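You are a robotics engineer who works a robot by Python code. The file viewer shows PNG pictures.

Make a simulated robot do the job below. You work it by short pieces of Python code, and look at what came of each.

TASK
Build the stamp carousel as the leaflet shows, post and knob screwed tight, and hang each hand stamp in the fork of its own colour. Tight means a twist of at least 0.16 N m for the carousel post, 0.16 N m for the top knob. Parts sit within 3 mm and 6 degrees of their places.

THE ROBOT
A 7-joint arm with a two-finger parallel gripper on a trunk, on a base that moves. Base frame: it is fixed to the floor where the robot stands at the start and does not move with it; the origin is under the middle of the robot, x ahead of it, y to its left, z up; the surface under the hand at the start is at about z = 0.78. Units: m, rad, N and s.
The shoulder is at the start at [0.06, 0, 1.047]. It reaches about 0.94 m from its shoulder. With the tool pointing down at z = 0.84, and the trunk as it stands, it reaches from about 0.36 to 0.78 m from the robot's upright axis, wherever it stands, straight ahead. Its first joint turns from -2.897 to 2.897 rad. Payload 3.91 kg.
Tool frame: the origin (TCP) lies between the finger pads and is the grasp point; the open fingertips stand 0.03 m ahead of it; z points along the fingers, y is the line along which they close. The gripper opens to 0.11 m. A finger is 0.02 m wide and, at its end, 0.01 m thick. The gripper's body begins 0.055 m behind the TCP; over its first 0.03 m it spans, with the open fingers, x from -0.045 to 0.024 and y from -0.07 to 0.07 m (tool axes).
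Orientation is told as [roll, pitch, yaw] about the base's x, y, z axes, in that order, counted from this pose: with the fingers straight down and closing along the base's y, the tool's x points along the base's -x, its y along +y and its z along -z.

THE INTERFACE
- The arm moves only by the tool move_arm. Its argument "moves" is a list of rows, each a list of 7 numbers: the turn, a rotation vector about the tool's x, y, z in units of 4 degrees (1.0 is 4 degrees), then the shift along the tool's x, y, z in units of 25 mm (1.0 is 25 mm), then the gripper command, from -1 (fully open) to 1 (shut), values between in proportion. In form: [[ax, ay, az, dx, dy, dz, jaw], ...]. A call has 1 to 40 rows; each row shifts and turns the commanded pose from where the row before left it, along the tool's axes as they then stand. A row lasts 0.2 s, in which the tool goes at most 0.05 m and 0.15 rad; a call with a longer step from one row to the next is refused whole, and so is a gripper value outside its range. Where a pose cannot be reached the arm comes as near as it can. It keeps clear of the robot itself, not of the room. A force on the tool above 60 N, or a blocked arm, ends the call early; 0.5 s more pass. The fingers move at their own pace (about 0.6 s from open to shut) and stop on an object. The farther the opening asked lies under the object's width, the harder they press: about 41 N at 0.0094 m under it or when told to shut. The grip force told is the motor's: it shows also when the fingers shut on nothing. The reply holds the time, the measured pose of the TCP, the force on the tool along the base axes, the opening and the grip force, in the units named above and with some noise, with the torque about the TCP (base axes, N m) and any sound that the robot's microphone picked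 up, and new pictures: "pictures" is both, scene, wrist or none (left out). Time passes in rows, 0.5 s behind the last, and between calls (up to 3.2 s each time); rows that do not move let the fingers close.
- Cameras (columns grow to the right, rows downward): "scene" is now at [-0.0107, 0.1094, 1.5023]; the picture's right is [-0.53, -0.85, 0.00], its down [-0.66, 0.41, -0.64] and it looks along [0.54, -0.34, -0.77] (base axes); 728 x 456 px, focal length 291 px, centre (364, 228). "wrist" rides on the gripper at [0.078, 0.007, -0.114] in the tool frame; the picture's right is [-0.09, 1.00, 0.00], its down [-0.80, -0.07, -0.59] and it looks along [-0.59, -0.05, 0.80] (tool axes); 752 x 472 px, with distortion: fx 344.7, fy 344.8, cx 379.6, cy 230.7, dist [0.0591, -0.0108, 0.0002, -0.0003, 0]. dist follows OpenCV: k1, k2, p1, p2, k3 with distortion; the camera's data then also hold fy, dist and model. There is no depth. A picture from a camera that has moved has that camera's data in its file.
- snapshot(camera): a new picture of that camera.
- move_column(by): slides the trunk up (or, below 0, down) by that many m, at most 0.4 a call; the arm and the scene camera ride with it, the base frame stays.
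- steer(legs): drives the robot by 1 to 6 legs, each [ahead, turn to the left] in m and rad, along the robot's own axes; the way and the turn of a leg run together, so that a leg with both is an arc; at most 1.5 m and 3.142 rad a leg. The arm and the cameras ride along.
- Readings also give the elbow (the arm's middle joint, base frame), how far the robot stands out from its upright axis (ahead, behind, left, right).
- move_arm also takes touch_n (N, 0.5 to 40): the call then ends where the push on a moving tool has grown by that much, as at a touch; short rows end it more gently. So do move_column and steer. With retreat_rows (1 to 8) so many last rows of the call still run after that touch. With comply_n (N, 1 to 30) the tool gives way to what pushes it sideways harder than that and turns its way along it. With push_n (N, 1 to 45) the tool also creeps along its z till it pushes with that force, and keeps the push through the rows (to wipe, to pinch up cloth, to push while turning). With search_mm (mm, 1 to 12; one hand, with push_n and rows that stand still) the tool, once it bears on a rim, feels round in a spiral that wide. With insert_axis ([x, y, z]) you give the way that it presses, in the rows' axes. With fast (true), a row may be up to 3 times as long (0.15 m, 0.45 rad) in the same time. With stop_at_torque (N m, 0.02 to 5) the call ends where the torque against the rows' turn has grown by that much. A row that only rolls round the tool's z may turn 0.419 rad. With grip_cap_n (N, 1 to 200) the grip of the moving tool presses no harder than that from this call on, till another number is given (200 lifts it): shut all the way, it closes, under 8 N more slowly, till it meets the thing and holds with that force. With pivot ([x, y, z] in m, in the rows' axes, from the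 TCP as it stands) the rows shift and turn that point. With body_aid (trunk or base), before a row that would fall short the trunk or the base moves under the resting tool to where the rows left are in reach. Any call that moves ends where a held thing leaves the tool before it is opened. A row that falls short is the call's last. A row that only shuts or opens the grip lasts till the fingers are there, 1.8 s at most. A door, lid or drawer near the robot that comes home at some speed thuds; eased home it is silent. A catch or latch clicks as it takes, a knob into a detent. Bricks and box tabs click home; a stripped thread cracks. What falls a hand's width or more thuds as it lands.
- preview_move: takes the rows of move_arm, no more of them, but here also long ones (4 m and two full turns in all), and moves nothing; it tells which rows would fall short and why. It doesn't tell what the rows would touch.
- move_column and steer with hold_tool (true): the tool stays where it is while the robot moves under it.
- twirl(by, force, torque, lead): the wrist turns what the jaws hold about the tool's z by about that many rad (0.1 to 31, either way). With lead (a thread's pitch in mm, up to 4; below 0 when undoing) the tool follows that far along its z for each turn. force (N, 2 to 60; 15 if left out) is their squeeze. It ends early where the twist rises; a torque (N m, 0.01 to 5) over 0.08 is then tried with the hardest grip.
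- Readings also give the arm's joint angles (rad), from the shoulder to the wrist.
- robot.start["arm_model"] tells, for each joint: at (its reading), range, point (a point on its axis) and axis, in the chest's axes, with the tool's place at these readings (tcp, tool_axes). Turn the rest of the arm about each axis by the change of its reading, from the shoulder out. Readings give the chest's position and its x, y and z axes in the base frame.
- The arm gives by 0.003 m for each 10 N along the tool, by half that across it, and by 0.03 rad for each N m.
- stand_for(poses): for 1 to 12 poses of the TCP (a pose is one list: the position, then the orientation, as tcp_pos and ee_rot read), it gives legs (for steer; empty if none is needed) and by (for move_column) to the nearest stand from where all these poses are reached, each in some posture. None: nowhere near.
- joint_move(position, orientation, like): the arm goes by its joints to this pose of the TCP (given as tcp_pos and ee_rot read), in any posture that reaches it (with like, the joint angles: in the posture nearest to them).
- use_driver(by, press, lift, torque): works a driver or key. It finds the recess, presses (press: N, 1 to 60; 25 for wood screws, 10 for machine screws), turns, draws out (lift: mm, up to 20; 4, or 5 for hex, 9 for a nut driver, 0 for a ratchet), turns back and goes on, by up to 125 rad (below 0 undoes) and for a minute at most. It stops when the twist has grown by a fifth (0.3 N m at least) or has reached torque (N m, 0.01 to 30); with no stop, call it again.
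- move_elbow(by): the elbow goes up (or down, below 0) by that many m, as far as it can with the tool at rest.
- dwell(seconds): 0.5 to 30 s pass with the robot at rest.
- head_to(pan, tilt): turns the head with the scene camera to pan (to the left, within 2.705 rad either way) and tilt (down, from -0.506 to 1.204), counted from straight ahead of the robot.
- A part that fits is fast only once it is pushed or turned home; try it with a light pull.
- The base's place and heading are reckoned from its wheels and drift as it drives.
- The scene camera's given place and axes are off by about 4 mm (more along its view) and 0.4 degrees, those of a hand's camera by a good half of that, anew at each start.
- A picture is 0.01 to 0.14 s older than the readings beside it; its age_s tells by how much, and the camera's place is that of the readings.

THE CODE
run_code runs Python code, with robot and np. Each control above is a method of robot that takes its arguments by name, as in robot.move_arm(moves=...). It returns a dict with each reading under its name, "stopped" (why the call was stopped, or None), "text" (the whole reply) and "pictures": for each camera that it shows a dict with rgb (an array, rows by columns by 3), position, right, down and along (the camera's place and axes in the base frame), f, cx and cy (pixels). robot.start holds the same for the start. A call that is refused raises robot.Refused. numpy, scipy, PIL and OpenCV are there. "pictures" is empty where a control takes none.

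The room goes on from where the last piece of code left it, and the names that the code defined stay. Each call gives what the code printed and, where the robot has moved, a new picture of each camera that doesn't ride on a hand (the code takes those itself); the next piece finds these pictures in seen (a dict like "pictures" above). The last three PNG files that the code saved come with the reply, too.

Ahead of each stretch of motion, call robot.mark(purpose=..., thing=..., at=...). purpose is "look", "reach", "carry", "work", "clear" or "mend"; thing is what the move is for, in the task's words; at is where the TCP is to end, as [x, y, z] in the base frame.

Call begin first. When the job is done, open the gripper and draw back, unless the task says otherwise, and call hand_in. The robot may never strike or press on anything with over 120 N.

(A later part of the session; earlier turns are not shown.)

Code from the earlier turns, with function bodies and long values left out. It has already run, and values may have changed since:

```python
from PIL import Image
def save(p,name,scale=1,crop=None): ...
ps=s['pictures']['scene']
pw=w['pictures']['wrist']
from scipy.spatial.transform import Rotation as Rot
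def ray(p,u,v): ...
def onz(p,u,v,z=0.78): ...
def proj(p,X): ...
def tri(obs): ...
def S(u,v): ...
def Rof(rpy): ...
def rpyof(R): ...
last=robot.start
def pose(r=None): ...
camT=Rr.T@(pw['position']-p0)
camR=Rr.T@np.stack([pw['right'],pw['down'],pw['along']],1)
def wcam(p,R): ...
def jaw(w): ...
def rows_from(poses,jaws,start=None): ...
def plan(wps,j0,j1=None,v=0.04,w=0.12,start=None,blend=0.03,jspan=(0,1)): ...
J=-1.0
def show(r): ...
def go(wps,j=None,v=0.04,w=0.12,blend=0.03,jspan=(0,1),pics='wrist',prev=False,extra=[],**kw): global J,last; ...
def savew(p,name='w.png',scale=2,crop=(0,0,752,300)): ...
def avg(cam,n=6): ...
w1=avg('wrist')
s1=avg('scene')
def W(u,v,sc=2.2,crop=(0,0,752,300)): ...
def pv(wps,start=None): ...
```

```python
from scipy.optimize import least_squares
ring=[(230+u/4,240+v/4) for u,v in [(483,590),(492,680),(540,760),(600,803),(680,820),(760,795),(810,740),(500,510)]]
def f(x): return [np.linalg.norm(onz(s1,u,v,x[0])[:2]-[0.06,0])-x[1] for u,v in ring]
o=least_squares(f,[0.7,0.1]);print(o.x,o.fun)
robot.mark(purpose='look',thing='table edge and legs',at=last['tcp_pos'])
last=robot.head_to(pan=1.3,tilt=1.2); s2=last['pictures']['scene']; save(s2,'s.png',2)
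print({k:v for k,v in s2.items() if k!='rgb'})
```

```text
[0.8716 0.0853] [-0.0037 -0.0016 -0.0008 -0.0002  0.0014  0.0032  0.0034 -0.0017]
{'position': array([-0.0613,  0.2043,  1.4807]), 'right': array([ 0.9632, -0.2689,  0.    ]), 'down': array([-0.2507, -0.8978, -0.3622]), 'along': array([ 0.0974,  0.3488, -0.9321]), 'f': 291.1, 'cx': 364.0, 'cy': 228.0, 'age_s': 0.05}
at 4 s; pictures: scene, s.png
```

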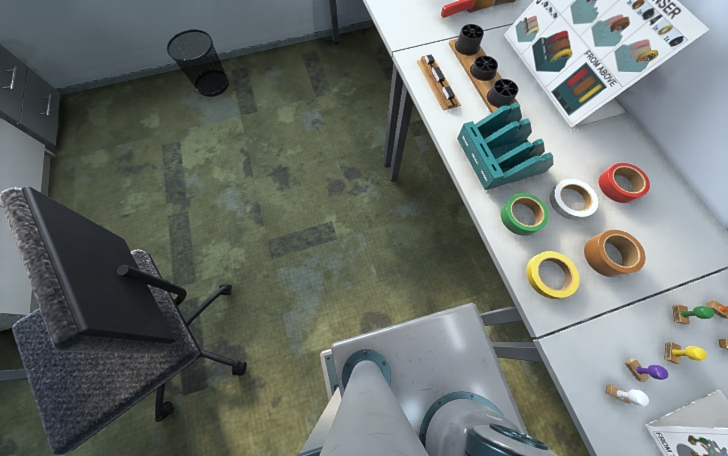

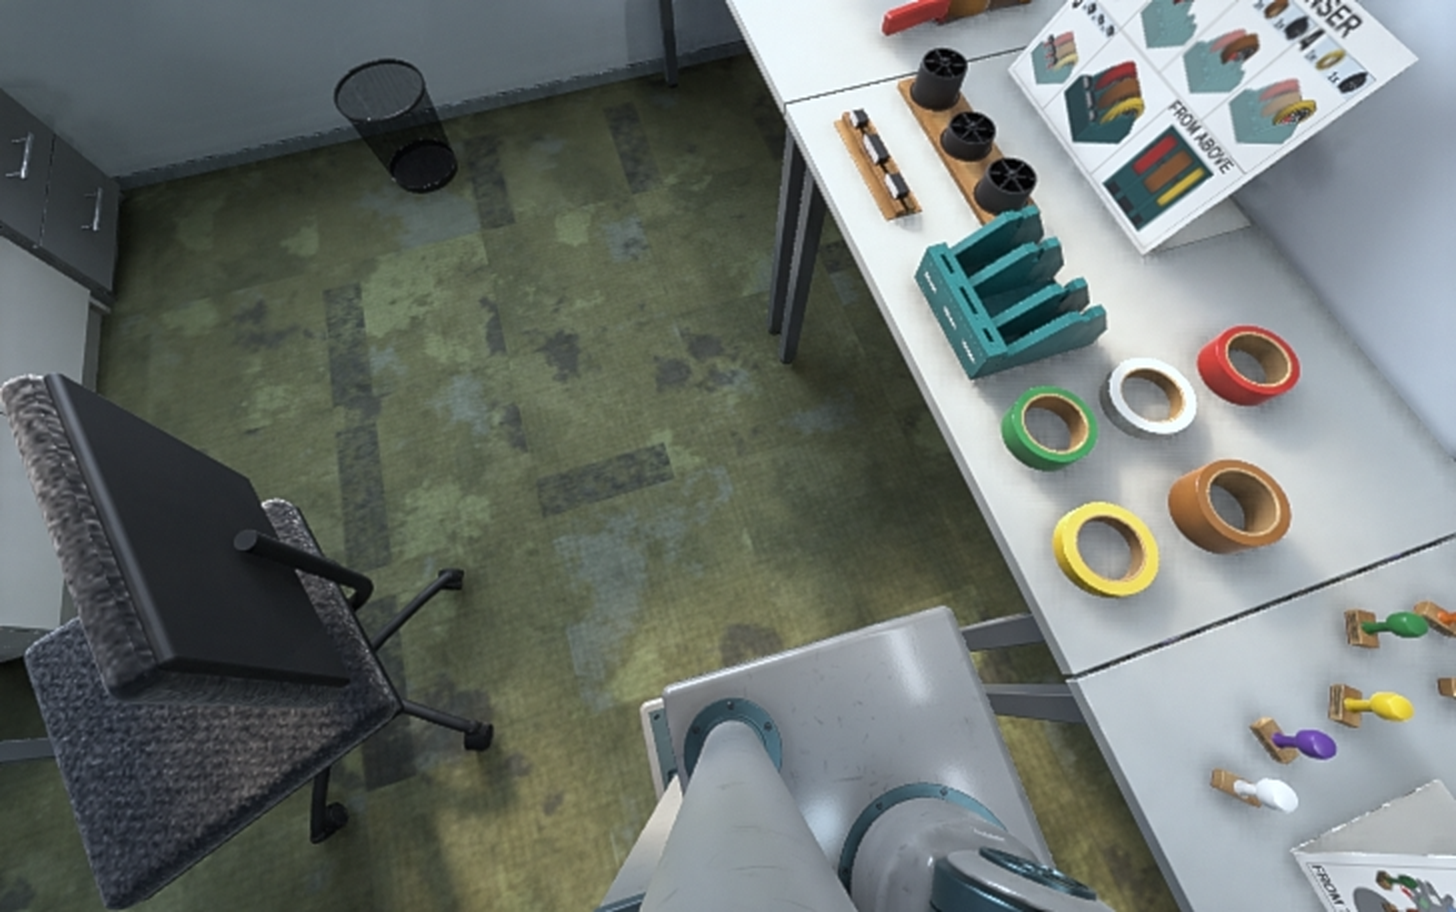

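```python
print(tri([(s1,265,403),(s2,474,303)]))
for z in (0.87,):
    print(z,[onz(s2,u/2,v/2,z).round(3).tolist() for u,v in [(948,606),(664,690),(1052,862),(642,703),(680,778),(610,900)]])
print('edge',[onz(s2,u/2,v/2).round(3).tolist() for u,v in [(1072,678),(1190,910),(786,103)]])
for z in (0.75,0.5,0.3,0):
  print('legs',z,[onz(s2,u/2,v/2,z).round(3).tolist() for u,v in [(1080,720),(990,712),(1068,685),(985,684)]],[onz(s1,230+u/4,240+v/4,z).round(3).tolist() for u,v in [(360,315),(408,480)]])
print('far leg',onz(s2,788/2,360/2,0))
print('chair',onz(s2,490/2,737/2,0.03),onz(s2,460/2,578/2,0.03),onz(s2,400/2,705/2,0.45),onz(s2,372/2,590/2,0.45))
save(s2,'s.png',7,(590,280,728,430)); save(s2,'s2.png',4,(280,280,600,456))
```

```text
(array([0.1584, 0.2123, 0.9091]), [array([-0.8, -0.4]), array([-0.5,  0.7])])
0.87 [[0.175, 0.214, 0.87], [-0.123, 0.214, 0.87], [0.175, -0.016, 0.87], [-0.146, 0.209, 0.87], [-0.126, 0.137, 0.87], [-0.207, 0.062, 0.87]]
edge [[0.313, 0.105, 0.78], [0.323, -0.121, 0.78], [0.278, 1.056, 0.78]]
legs 0.75 [[0.316, 0.057, 0.75], [0.22, 0.093, 0.75], [0.32, 0.095, 0.75], [0.227, 0.122, 0.75]] [[0.312, 0.047, 0.75], [0.204, 0.069, 0.75]]
legs 0.5 [[0.445, 0.007, 0.5], [0.317, 0.054, 0.5], [0.451, 0.057, 0.5], [0.326, 0.093, 0.5]] [[0.42, 0.027, 0.5], [0.275, 0.055, 0.5]]
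legs 0.3 [[0.548, -0.034, 0.3], [0.394, 0.024, 0.3], [0.555, 0.027, 0.3], [0.405, 0.071, 0.3]] [[0.506, 0.01, 0.3], [0.332, 0.044, 0.3]]
legs 0 [[0.703, -0.094, 0.0], [0.509, -0.022, 0.0], [0.712, -0.018, 0.0], [0.524, 0.037, 0.0]] [[0.635, -0.014, 0.0], [0.417, 0.028, 0.0]]
far leg [0.3427 1.0006 0.    ]
chair [-0.6083  0.2376  0.03  ] [-0.6348  0.6137  0.03  ] [-0.5852  0.3146  0.45  ] [-0.6188  0.5155  0.45  ]
at 4 s; pictures: s.png, s2.png
```

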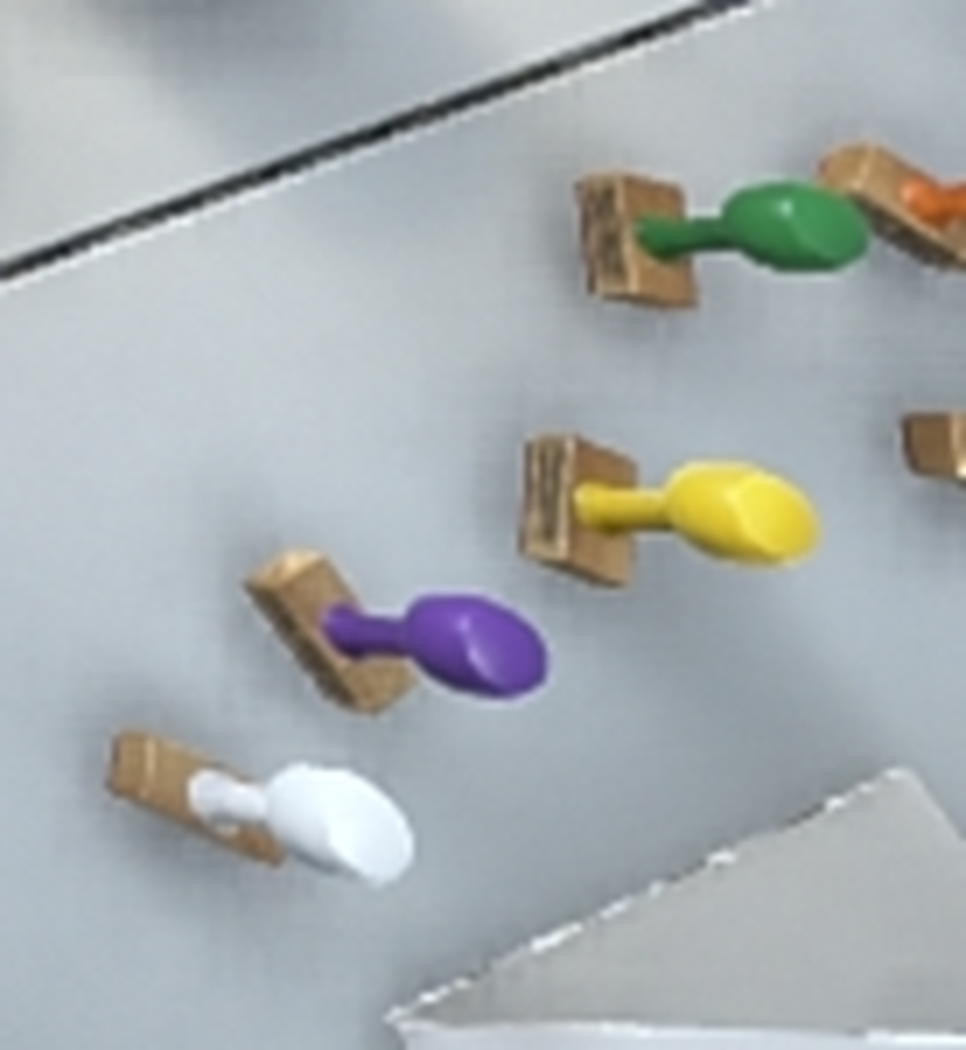

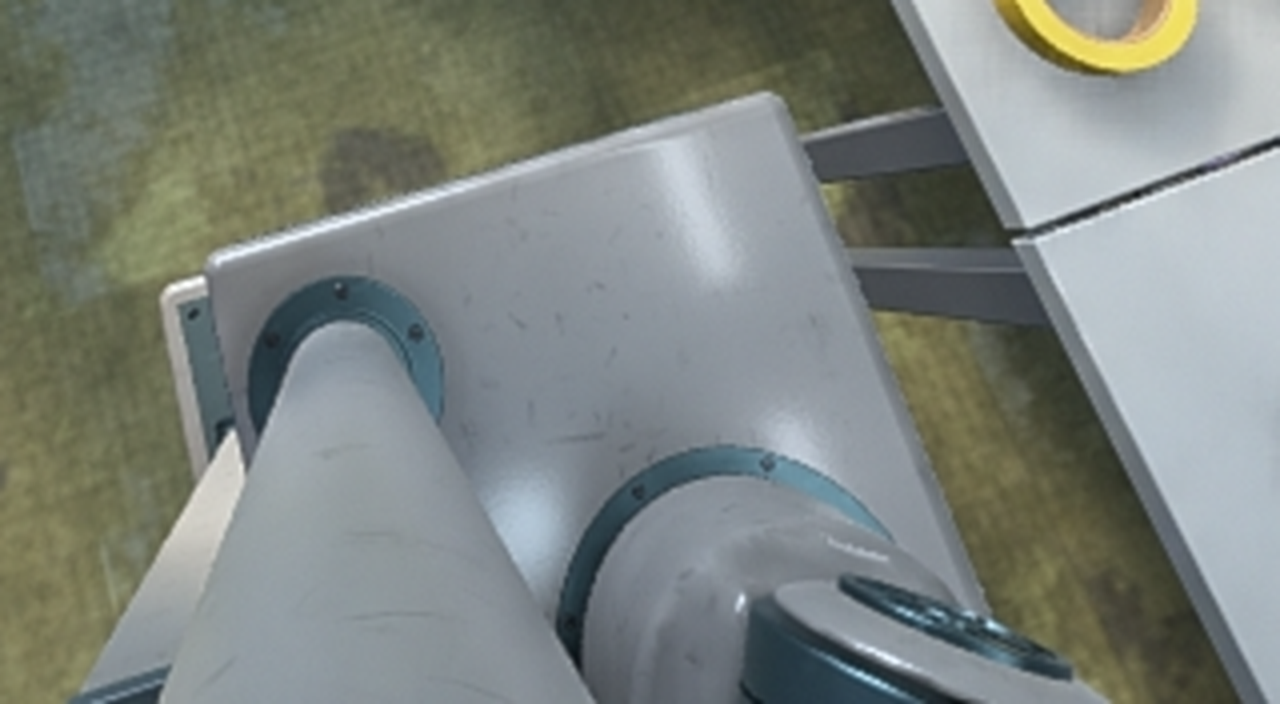

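```python
legs=[[-0.06,-1.1],[0.218,0],[0.165,1.1]]
x,y,h=last['robot x, y, heading']; mind=9; mx=0
for a,t in legs:
    for i in range(100):
        h+=t/200; x+=a/100*np.cos(h); y+=a/100*np.sin(h); h+=t/200
        for lx,ly in [(0.335,0.04),(0.335,0.08),(0.37,0.04),(0.33,0.13),(0.33,0.17)]:
            u=(lx-x)*np.cos(h)+(ly-y)*np.sin(h); v=-(lx-x)*np.sin(h)+(ly-y)*np.cos(h)
            mind=min(mind,np.hypot(max(abs(u)-.25,0),max(abs(v)-.22,0)),np.hypot(max(abs(u)-.09,0),max(abs(v)-.258,0)))
        mx=max(mx,x+0.17*np.cos(h)-0.21*np.sin(h))
print(x,y,h,mind,mx)
robot.mark(purpose='reach',thing='carousel post',at=[0.84,0.08,0.90])
last=robot.head_to(pan=-0.05,tilt=1.0)
last=robot.move_column(by=0.11); print(last['text'])
s3=avg('scene')
if mind>0.025 and not last['stopped']:
    last=robot.steer(legs=legs); print(last['text'])
    w2=avg('wrist',3); savew(w2); s4=avg('scene'); save(s4,'s.png',2)
```

```text
0.1825541768262419 -0.2504402013151091 1.0234868508263162e-16 0.036773470965005696 0.3628312249167089
clock: 7.7
tcp_pos: [0.4394, -0.2997, 1.2596]
ee_rot: [0.002, -0.518, 0.157]
wrist_force: [0.7, -0.1, -0.1]
wrist_torque: [0.0, 0.0, 0.02]
width: 0.1098
finger_force: 0.1
joint angles: [0.571, 0.12, -0.304, 1.831, 0.579, 0.988, -1.299]
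elbow: [0.1212, -0.0542, 1.5295]
trunk travel left (down, up): [-0.602, 0.008]
robot x, y, heading: [-0.0014, -0.004, 0.0]
stands out: [0.472, 0.25, 0.258, 0.375]
chest position: [0.001, 0.0003, 1.1569]
chest axes: [[1.0, 0.0, -0.0001], [0.0, 1.0, 0.0], [0.0001, 0.0, 1.0]]
head pan, tilt: [-0.049, 1.0]
clock: 15.1
tcp_pos: [0.6297, -0.5464, 1.2592]
ee_rot: [0.002, -0.52, 0.162]
wrist_force: [-0.5, 0.6, -1.0]
wrist_torque: [0.02, -0.02, 0.03]
width: 0.1098
finger_force: 0.1
joint angles: [0.571, 0.122, -0.304, 1.827, 0.578, 0.991, -1.297]
elbow: [0.3138, -0.3007, 1.5319]
trunk travel left (down, up): [-0.602, 0.008]
robot x, y, heading: [0.1902, -0.2472, 0.003]
stands out: [0.472, 0.258, 0.258, 0.376]
chest position: [0.189, -0.2482, 1.1564]
chest axes: [[1.0, 0.0059, 0.0002], [-0.0059, 1.0, 0.0001], [-0.0002, -0.0001, 1.0]]
head pan, tilt: [-0.049, 1.0]
at 15 s; pictures: scene, w.png, s.png
```

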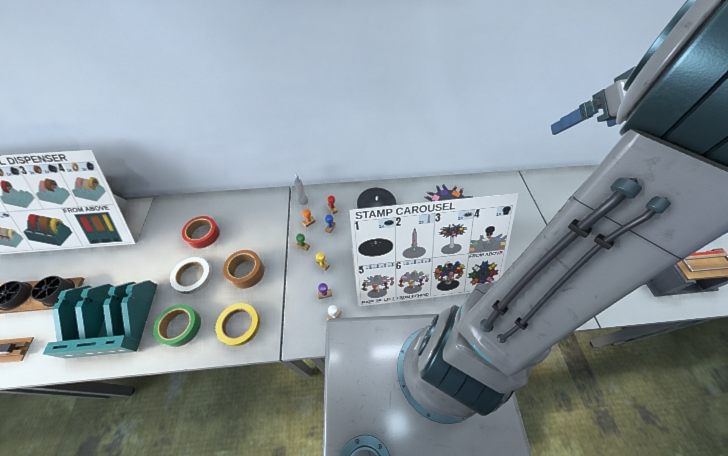

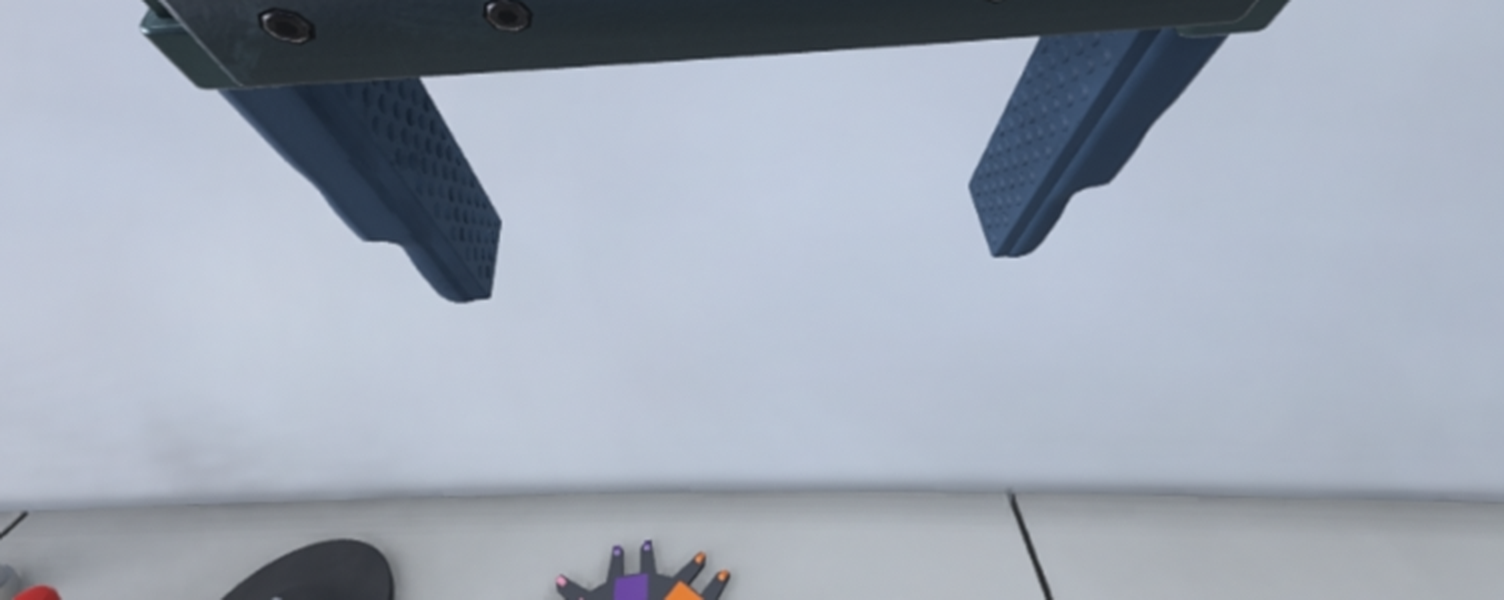

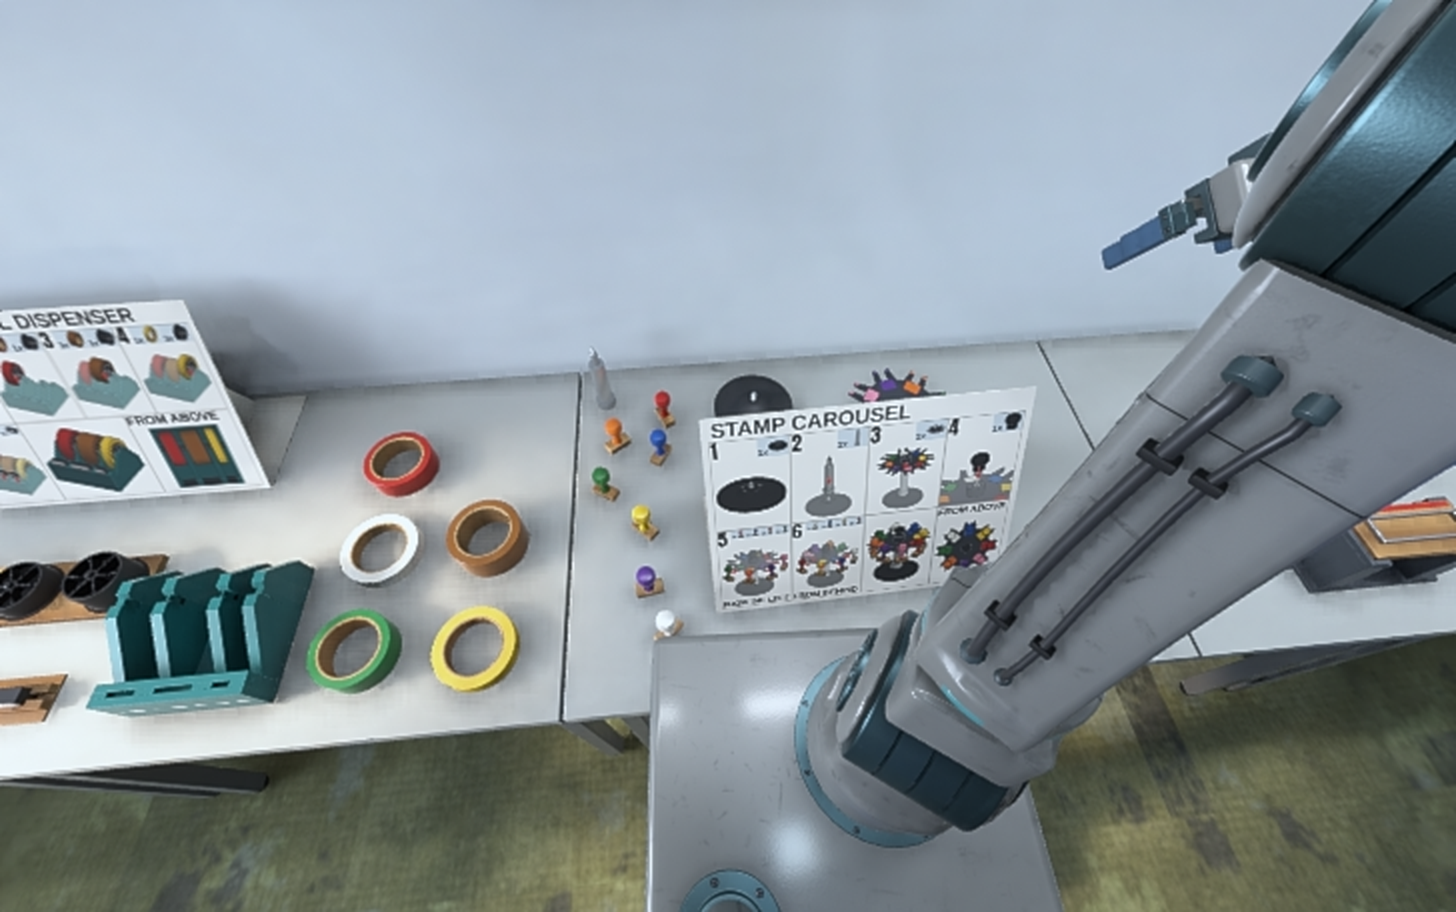

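```python
print('wall',[onz(w2,*W(u,v,2)).round(3).tolist() for u,v in [(25,514),(500,495),(1010,492)]],[onz(s4,u/2,v/2).round(3).tolist() for u,v in [(580,373),(1040,342)]])
print('post',onz(s4,606/2,403/2),'stud',onz(s4,754/2,400/2,0.8),'wheel',onz(s4,897/2,402/2))
A=((0.80,-0.42,1.08),Rof([0,0,0.06]))
go([A],prev=True)
r=go([A])
w3=avg('wrist',4); w3['pose']=pose(); savew(w3)
```

```text
wall [[0.905, 0.14, 0.78], [0.932, -0.28, 0.78], [0.959, -0.73, 0.78]] [[0.905, 0.141, 0.78], [0.946, -0.735, 0.78]]
post [0.8325 0.0883 0.78  ] stud [ 0.8123 -0.1745  0.8   ] wheel [ 0.8126 -0.4314  0.78  ]
8 every row is in reach
{'stopped': None, 'clock': 17.1, 'tcp_pos': [0.8006, -0.4199, 1.0803], 'ee_rot': [-0.006, 0.003, 0.063], 'wrist_force': [0.7, -0.3, -0.3], 'wrist_torque': [-0.01, -0.02, -0.03], 'width': 0.1098, 'finger_force': 0.1, 'joint angles': [0.127, 0.663, -0.269, 1.473, 0.187, 1.03, -0.494]}
at 17 s; pictures: scene, w.png
```

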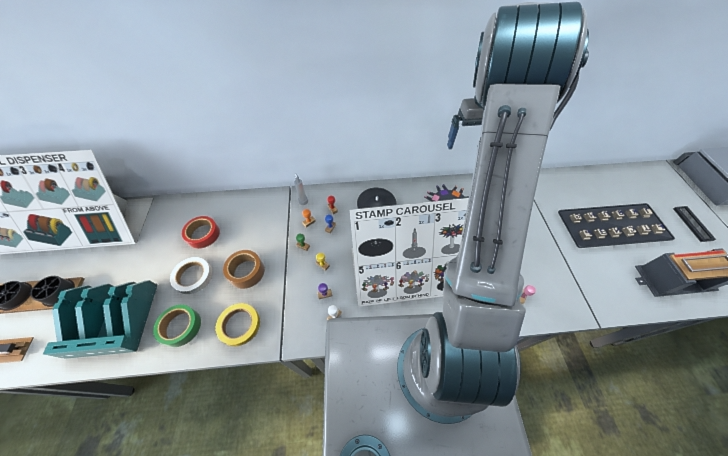

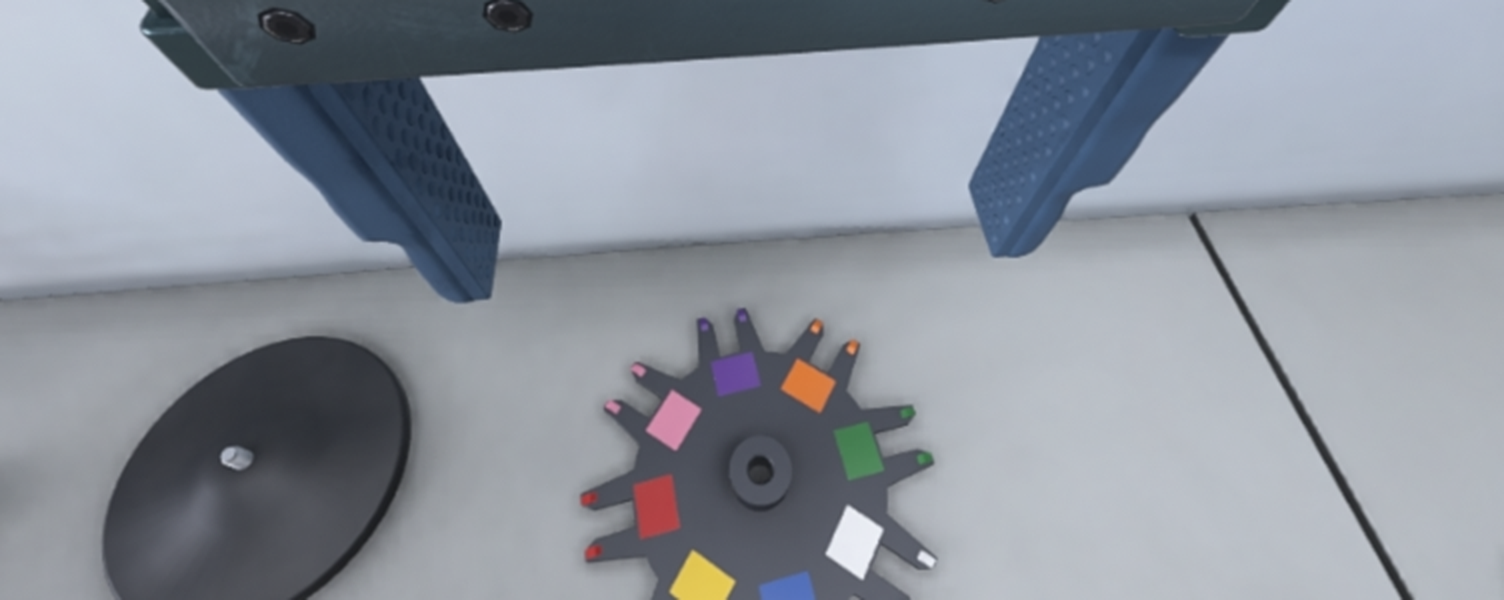

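```python
print('hub',onz(w3,*W(760,470,2),0.8),'stud',onz(w3,*W(228,458,2),0.815),tri([(w3,*W(228,458,2)),(s4,754/2,392/2)]))
print('wall',[onz(w3,*W(u,v,2)).round(3).tolist() for u,v in [(0,298),(750,240),(1193,214)]])
B=((0.795,-0.19,0.97),Rof([0,0,0.06]))
r=go([B])
w4=avg('wrist',4); w4['pose']=pose(); savew(w4)
```

```text
hub [ 0.801  -0.4279  0.8   ] stud [ 0.8136 -0.1655  0.815 ] (array([ 0.8106, -0.173 ,  0.8253]), [array([-0.4, -0.7]), array([-0.1, -0.2])])
wall [[0.919, 0.029, 0.78], [0.944, -0.427, 0.78], [0.959, -0.727, 0.78]]
{'stopped': None, 'clock': 19.2, 'tcp_pos': [0.795, -0.1879, 0.9712], 'ee_rot': [0.004, 0.0, 0.06], 'wrist_force': [0.3, 0.3, -1.2], 'wrist_torque': [0.0, 0.02, 0.03], 'width': 0.1098, 'finger_force': 0.0, 'joint angles': [-0.262, 0.761, -0.227, 1.655, 0.234, 0.752, -0.129]}
at 19 s; pictures: scene, w.png
```

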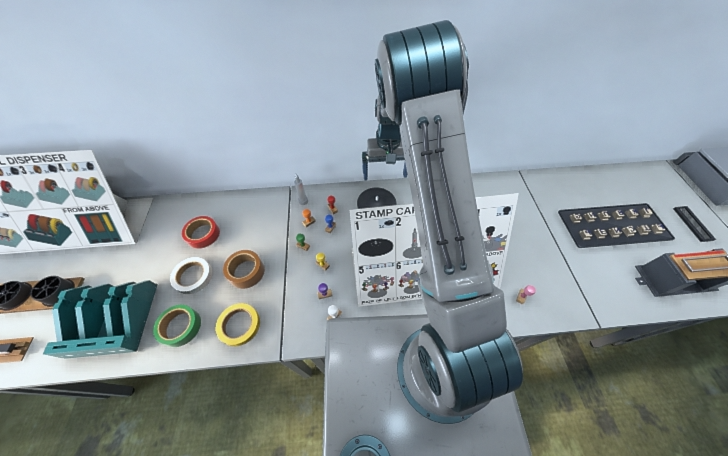

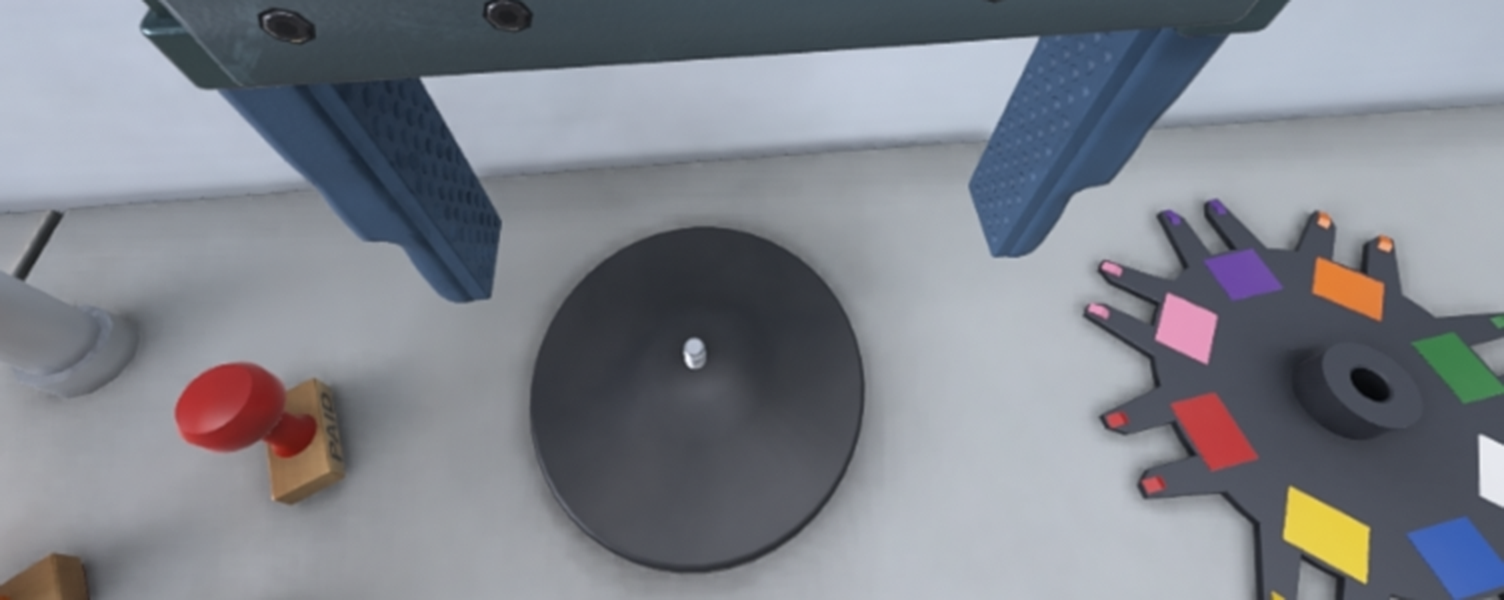

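```python
from PIL import ImageDraw
def zoom(p,u,v,h=20,size=500,pts=None,gain=1.0,gamma=1.0):
    u=int(round(u));v=int(round(v));sc=size/(2*h+1)
    a=(np.clip(p['rgb']/255.*gain,0,1)**gamma*255).astype(np.uint8)
    im=Image.fromarray(a).crop((u-h,v-h,u+h+1,v+h+1)).resize((size,size),Image.BICUBIC);d=ImageDraw.Draw(im)
    st=5 if h<=22 else 10 if h<=60 else 20
    for k in range(u-h,u+h+1):
        if k%st==0: X=(k-u+h+.5)*sc; d.line([(X,0),(X,8)],fill='yellow'); d.text((X-8,9),str(k),fill='yellow')
    for k in range(v-h,v+h+1):
        if k%st==0: Y=(k-v+h+.5)*sc; d.line([(0,Y),(8,Y)],fill='yellow'); d.text((10,Y-5),str(k),fill='yellow')
    if pts is not None:
        for a,b in np.atleast_2d(pts):
            X=(a-u+h+.5)*sc;Y=(b-v+h+.5)*sc; d.ellipse([X-1.2,Y-1.2,X+1.2,Y+1.2],fill=(0,255,0))
    im.info['map']=(u,v,h,sc); return im
def sheet(ims,name='z.png',cols=3):
    global Zs
    s=ims[0].width; cols=min(cols,len(ims)); rows=(len(ims)+cols-1)//cols; o=Image.new('RGB',(s*cols,s*rows))
    for i,im in enumerate(ims): o.paste(im,(s*(i%cols),s*(i//cols)))
    o.save(name); Zs=([im.info['map'] for im in ims],s,cols)
def Z(X,Y):
    m,s,cols=Zs; u,v,h,sc=m[int(Y//s)*cols+int(X//s)]
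    return ((X%s)/sc-.5+u-h,(Y%s)/sc-.5+v-h)
sheet([zoom(w3,*W(236,458,2),15),zoom(w4,*W(694,352,2),15),zoom(w3,*W(760,470,2),25,gamma=.6),zoom(w4,*W(1362,388,2),40,gamma=.6),zoom(w4,*W(480,262,2),32,gamma=.7),zoom(w4,*W(995,222,2),32,gamma=.7)])
```

```text
at 19 s; pictures: z.png
```

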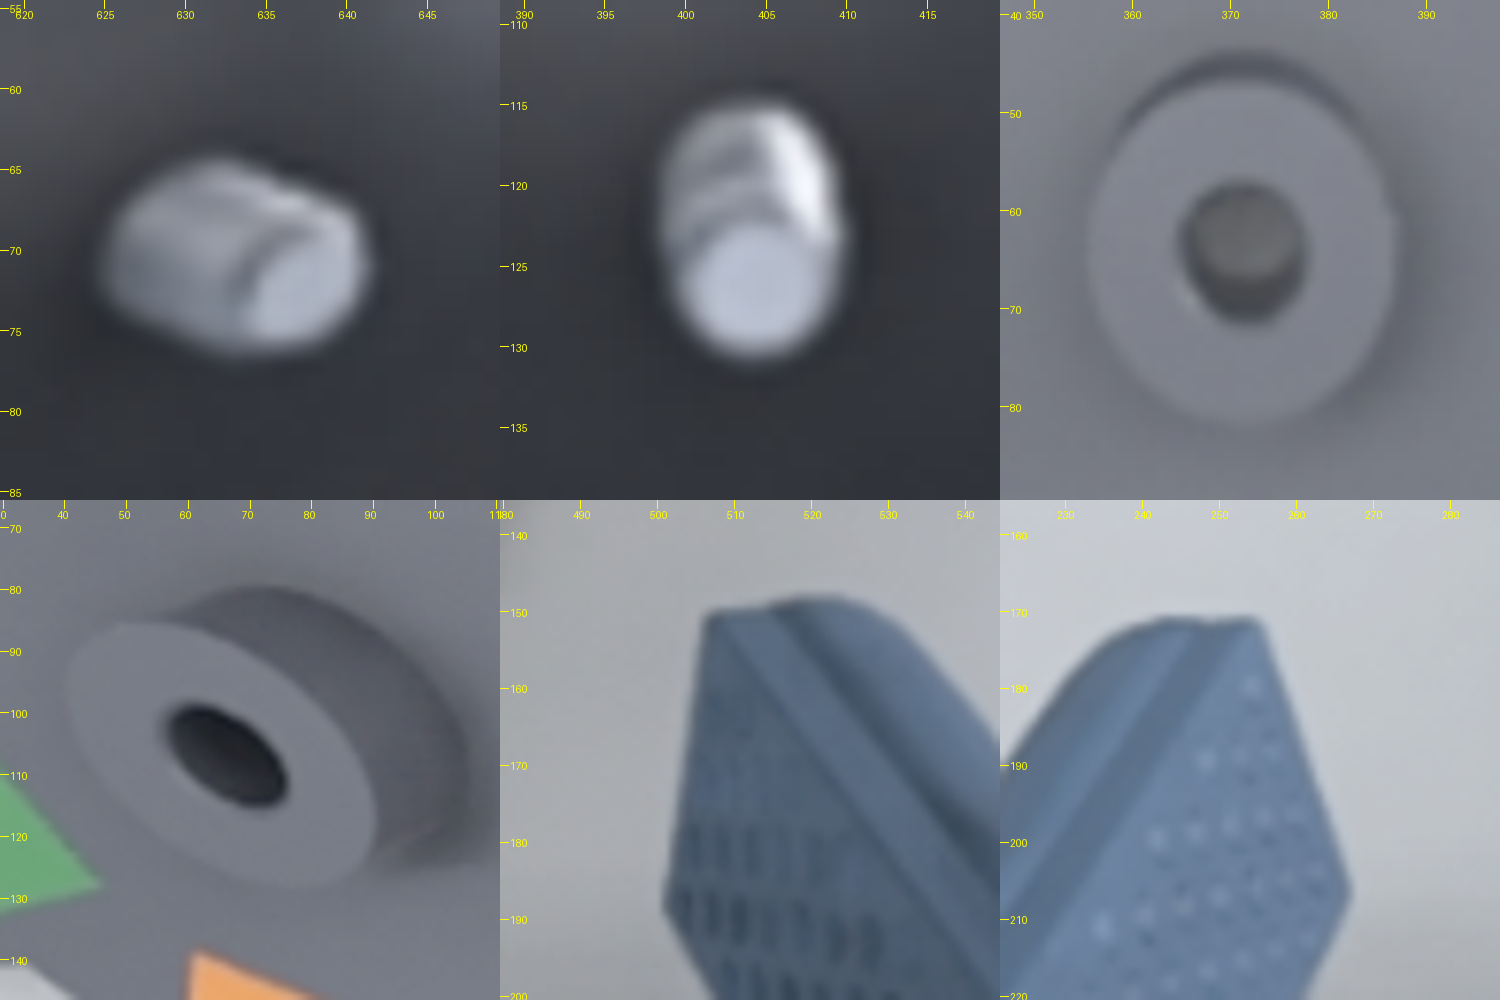

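```python
studobs=[(w3,*Z(303,287)),(w4,*Z(755,288))]; hubobs=[(w3,*Z(1243,252)),(w4,*Z(223,756))]
print(tri(studobs),tri(hubobs))
tips=np.array([Z(706,611),Z(662,905),Z(1258,618),Z(1353,892)])
tipX=np.array([[0.01,0.055,0.03],[-0.01,0.055,0.03],[0.01,-0.055,0.03],[-0.01,-0.055,0.03]])
c0=wcam(np.zeros(3),np.eye(3)); print(tips,proj(c0,tipX))
print([onz(c0,*t,0.03) for t in tips])
for w_ in (w3,w4):
    p,R=w_['pose']; print(R.T@(w_['position']-p),Rot.from_matrix(camR.T@R.T@np.stack([w_['right'],w_['down'],w_['along']],1)).as_rotvec())
for i in range(4):
    q=robot.snapshot(camera='wrist'); print(q['pictures']['wrist']['position'],q['pictures']['wrist']['along'],list(q.keys()))
hz=tri(hubobs)[0][2]
print('hub dia',np.linalg.norm(onz(w3,*Z(1088,252),hz)-onz(w3,*Z(1397,252),hz)),'bore',np.linalg.norm(onz(w3,*Z(1178,252),hz)-onz(w3,*Z(1308,252),hz)))
sz=tri(studobs)[0][2]
print('stud dia',np.linalg.norm(onz(w4,*Z(660,240),sz)-onz(w4,*Z(845,240),sz)))
print('base',[onz(w4,*W(u,v,2),0.785) for u,v in [(531,400),(864,390),(705,227),(695,570)]])
print('seam',tri([(w4,*W(55,212,2)),(w2,*W(25,514,2))]),onz(w4,*W(55,212,2)),onz(w4,*W(700,160,2)))
s5=avg('scene');save(s5,'s.png',8,(280,110,420,240))
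```

```text
(array([ 0.8135, -0.1681,  0.8193]), [array([ 0. , -0.8]), array([0.2, 1. ])]) (array([ 0.799 , -0.4281,  0.8046]), [array([-0.1, -1. ]), array([0.6, 1.3])])
[[506.28 149.93]
 [500.56 188.15]
 [255.04 170.84]
 [267.39 206.46]] [[503.1725 153.3761]
 [497.6779 192.8562]
 [258.4701 173.3186]
 [270.7485 210.0342]]
[array([0.0115, 0.0561, 0.03  ]), array([-0.0075,  0.056 ,  0.03  ]), array([ 0.0113, -0.0561,  0.03  ]), array([-0.0078, -0.056 ,  0.03  ])]
[ 0.076   0.0073 -0.1121] [-0.0026  0.0018  0.0024]
[ 0.077   0.0074 -0.1129] [ 0.0017 -0.0023  0.0001]
[ 0.7177 -0.1856  1.0841] [ 0.5931 -0.0146 -0.805 ] ['stopped', 'text', 'taken', 'pictures']
[ 0.7177 -0.1856  1.0841] [ 0.5931 -0.0146 -0.805 ] ['stopped', 'text', 'taken', 'pictures']
[ 0.7177 -0.1856  1.0841] [ 0.5931 -0.0146 -0.805 ] ['stopped', 'text', 'taken', 'pictures']
[ 0.7177 -0.1856  1.0841] [ 0.5931 -0.0146 -0.805 ] ['stopped', 'text', 'taken', 'pictures']
hub dia 0.03220922322364685 bore 0.013551689105132709
stud dia 0.008863616880923082
base [array([ 0.805 , -0.0983,  0.785 ]), array([ 0.8045, -0.2378,  0.785 ]), array([ 0.8841, -0.1704,  0.785 ]), array([ 0.7435, -0.1676,  0.785 ])]
seam (array([0.9271, 0.1809, 0.7487]), [array([-0.5,  0.4]), array([ 0.3, -0.3])]) [0.9071 0.147  0.78  ] [ 0.9276 -0.1673  0.78  ]
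at 19 s; pictures: s.png
```

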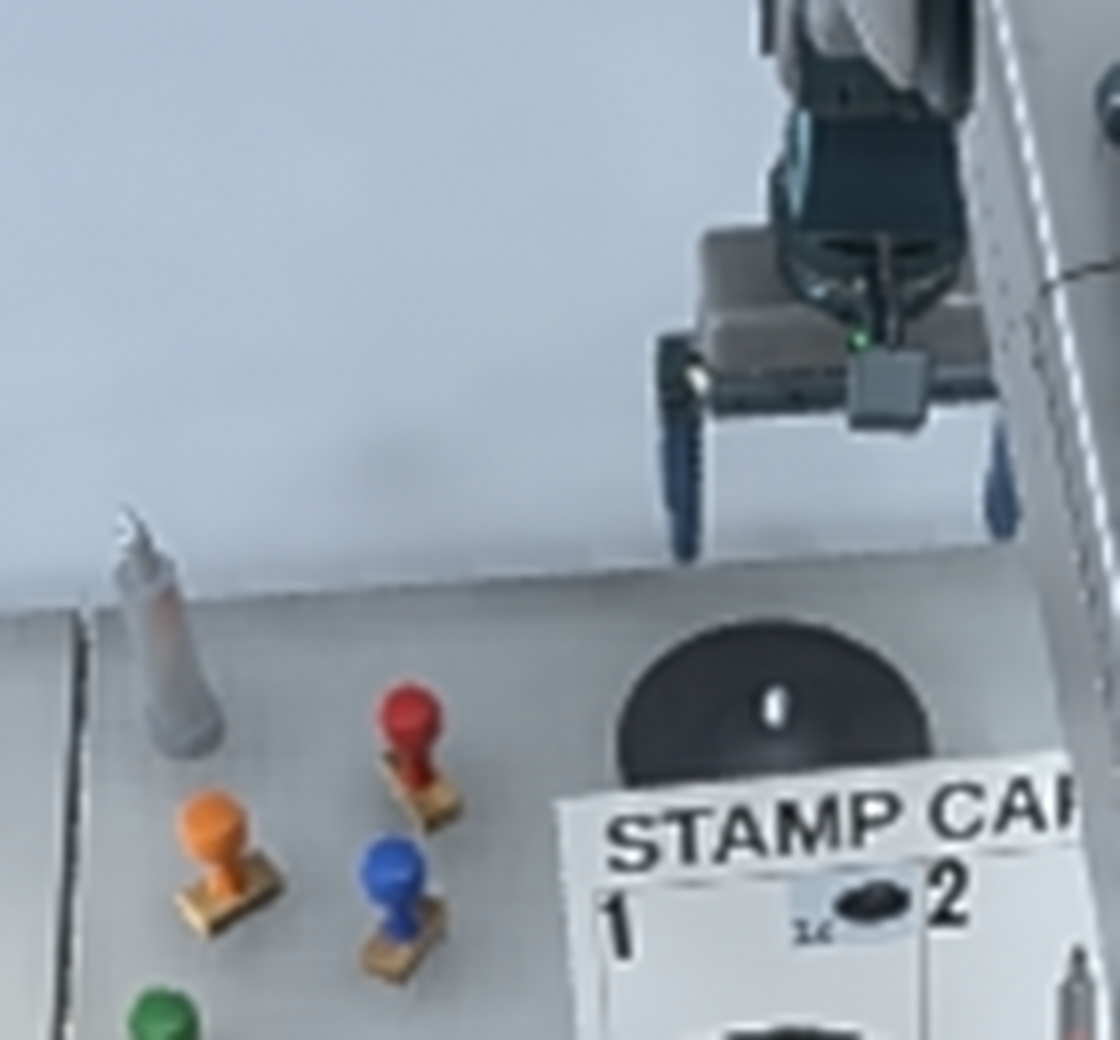

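```python
pairs=[(pose(robot.start),pw),(w3['pose'],w3),(w4['pose'],w4),((np.array([0.439,-0.2986,1.1493]),Rof([0.002,-0.52,0.157])),w1),((np.array([0.6297,-0.5464,1.2592]),Rof([0.002,-0.52,0.162])),w2)]
def cm(p):
    U,_,Vt=np.linalg.svd(np.stack([p['right'],p['down'],p['along']],1)); return U@Vt
def upd():
    global camT,camR
    camT=np.mean([R.T@(w['position']-p) for (p,R),w in pairs],0)
    camT=np.clip(camT,[0.0775,0.0065,-0.1145],[0.0785,0.0075,-0.1135])
    camR=Rot.from_matrix([R.T@cm(w) for (p,R),w in pairs]).mean().as_matrix()
def tool(w):
    R=cm(w)@camR.T; return w['position']-R@camT,R
def wshot(n=4):
    w=avg('wrist',n); w['pose']=pose(); pairs.append((w['pose'],{k:v for k,v in w.items() if k!='rgb'})); upd(); p,R=tool(w); print('tool',p,rpyof(R)); return w
print(last['stands out'],onz(w4,*W(85,352,2)))
C=((0.815,0.07,0.975),Rof([0,0,0.06]))
go([C],prev=True)
r=go([C],j=jaw(0.06))
w5=wshot(); savew(w5); print(camT,camR,last['stands out'])
```

```text
[0.656, 0.258, 0.258, 0.258] [0.8358 0.0964 0.78  ]
8 every row is in reach
{'stopped': None, 'clock': 21.2, 'tcp_pos': [0.817, 0.0689, 0.9747], 'ee_rot': [0.0, 0.0, 0.057], 'wrist_force': [-0.2, 0.4, -0.4], 'wrist_torque': [0.01, 0.0, 0.01], 'width': 0.0598, 'finger_force': 0.1, 'joint angles': [-0.62, 0.986, -0.218, 1.171, 0.216, 1.005, 0.328]}
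tool [0.8172 0.0691 0.9746] [-0.0006 -0.0016  0.0586]
[ 0.0775  0.0065 -0.1135] [[-0.0874 -0.8005 -0.5929]
 [ 0.9962 -0.0706 -0.0516]
 [-0.0006 -0.5951  0.8036]] [0.684, 0.258, 0.372, 0.258]
at 21 s; pictures: scene, w.png
```

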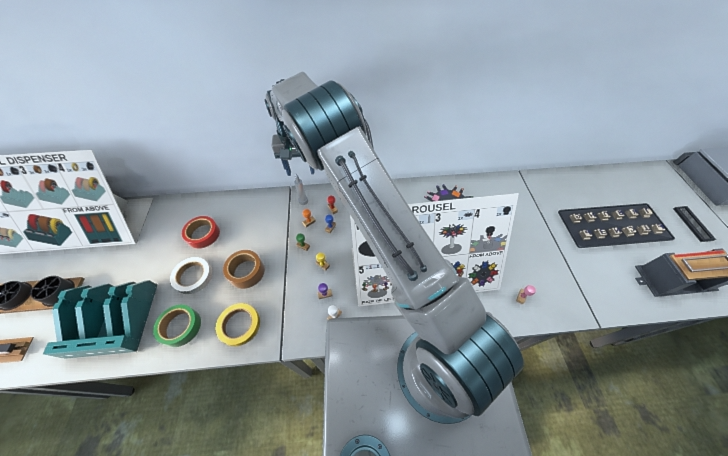

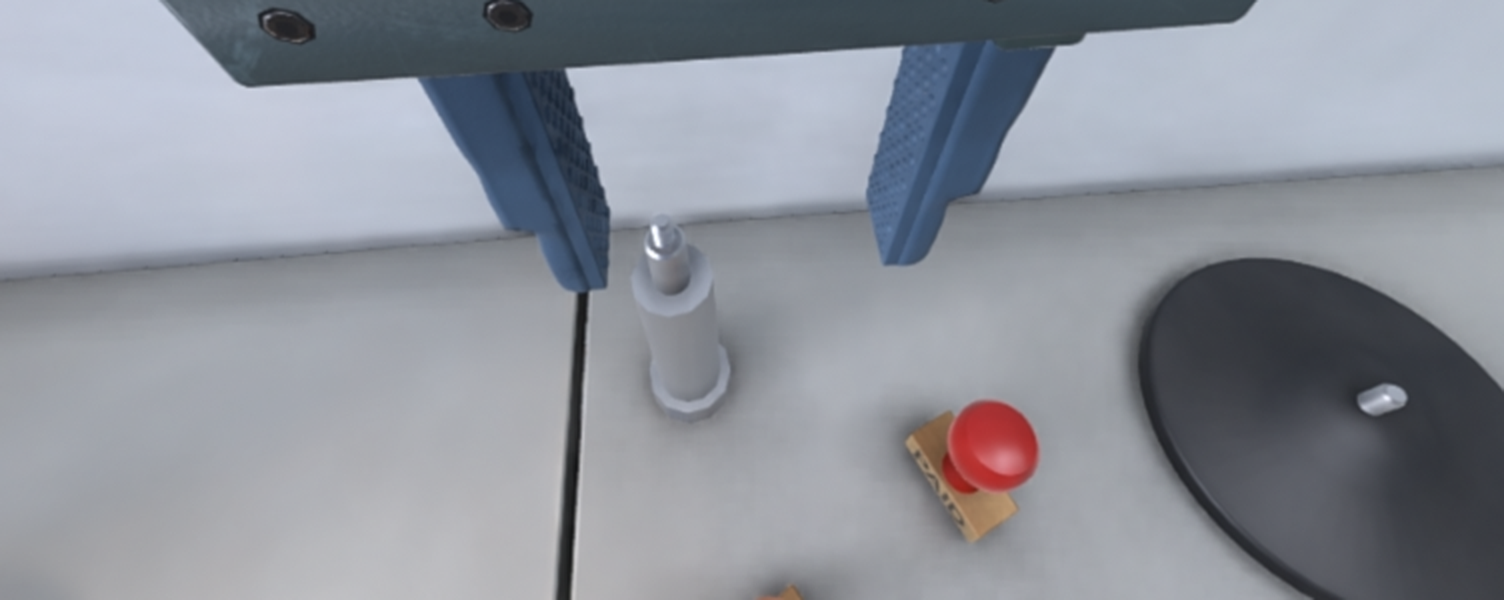

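```python
zoom(w5,412,140,56,1300,gamma=1.6,gain=1.15).save('z1.png')
sheet([zoom(w5,*W(1383,400,2),18),zoom(w5,*W(595,250,2),32,gamma=.7),zoom(w5,*W(885,228,2),32,gamma=.7),zoom(w4,*W(68,340,2),34,gamma=1.5,gain=1.2),zoom(w4,*W(260,430,2),50),zoom(w5,*W(972,470,2),45)])
```

```text
at 21 s; pictures: z1.png, z.png
```

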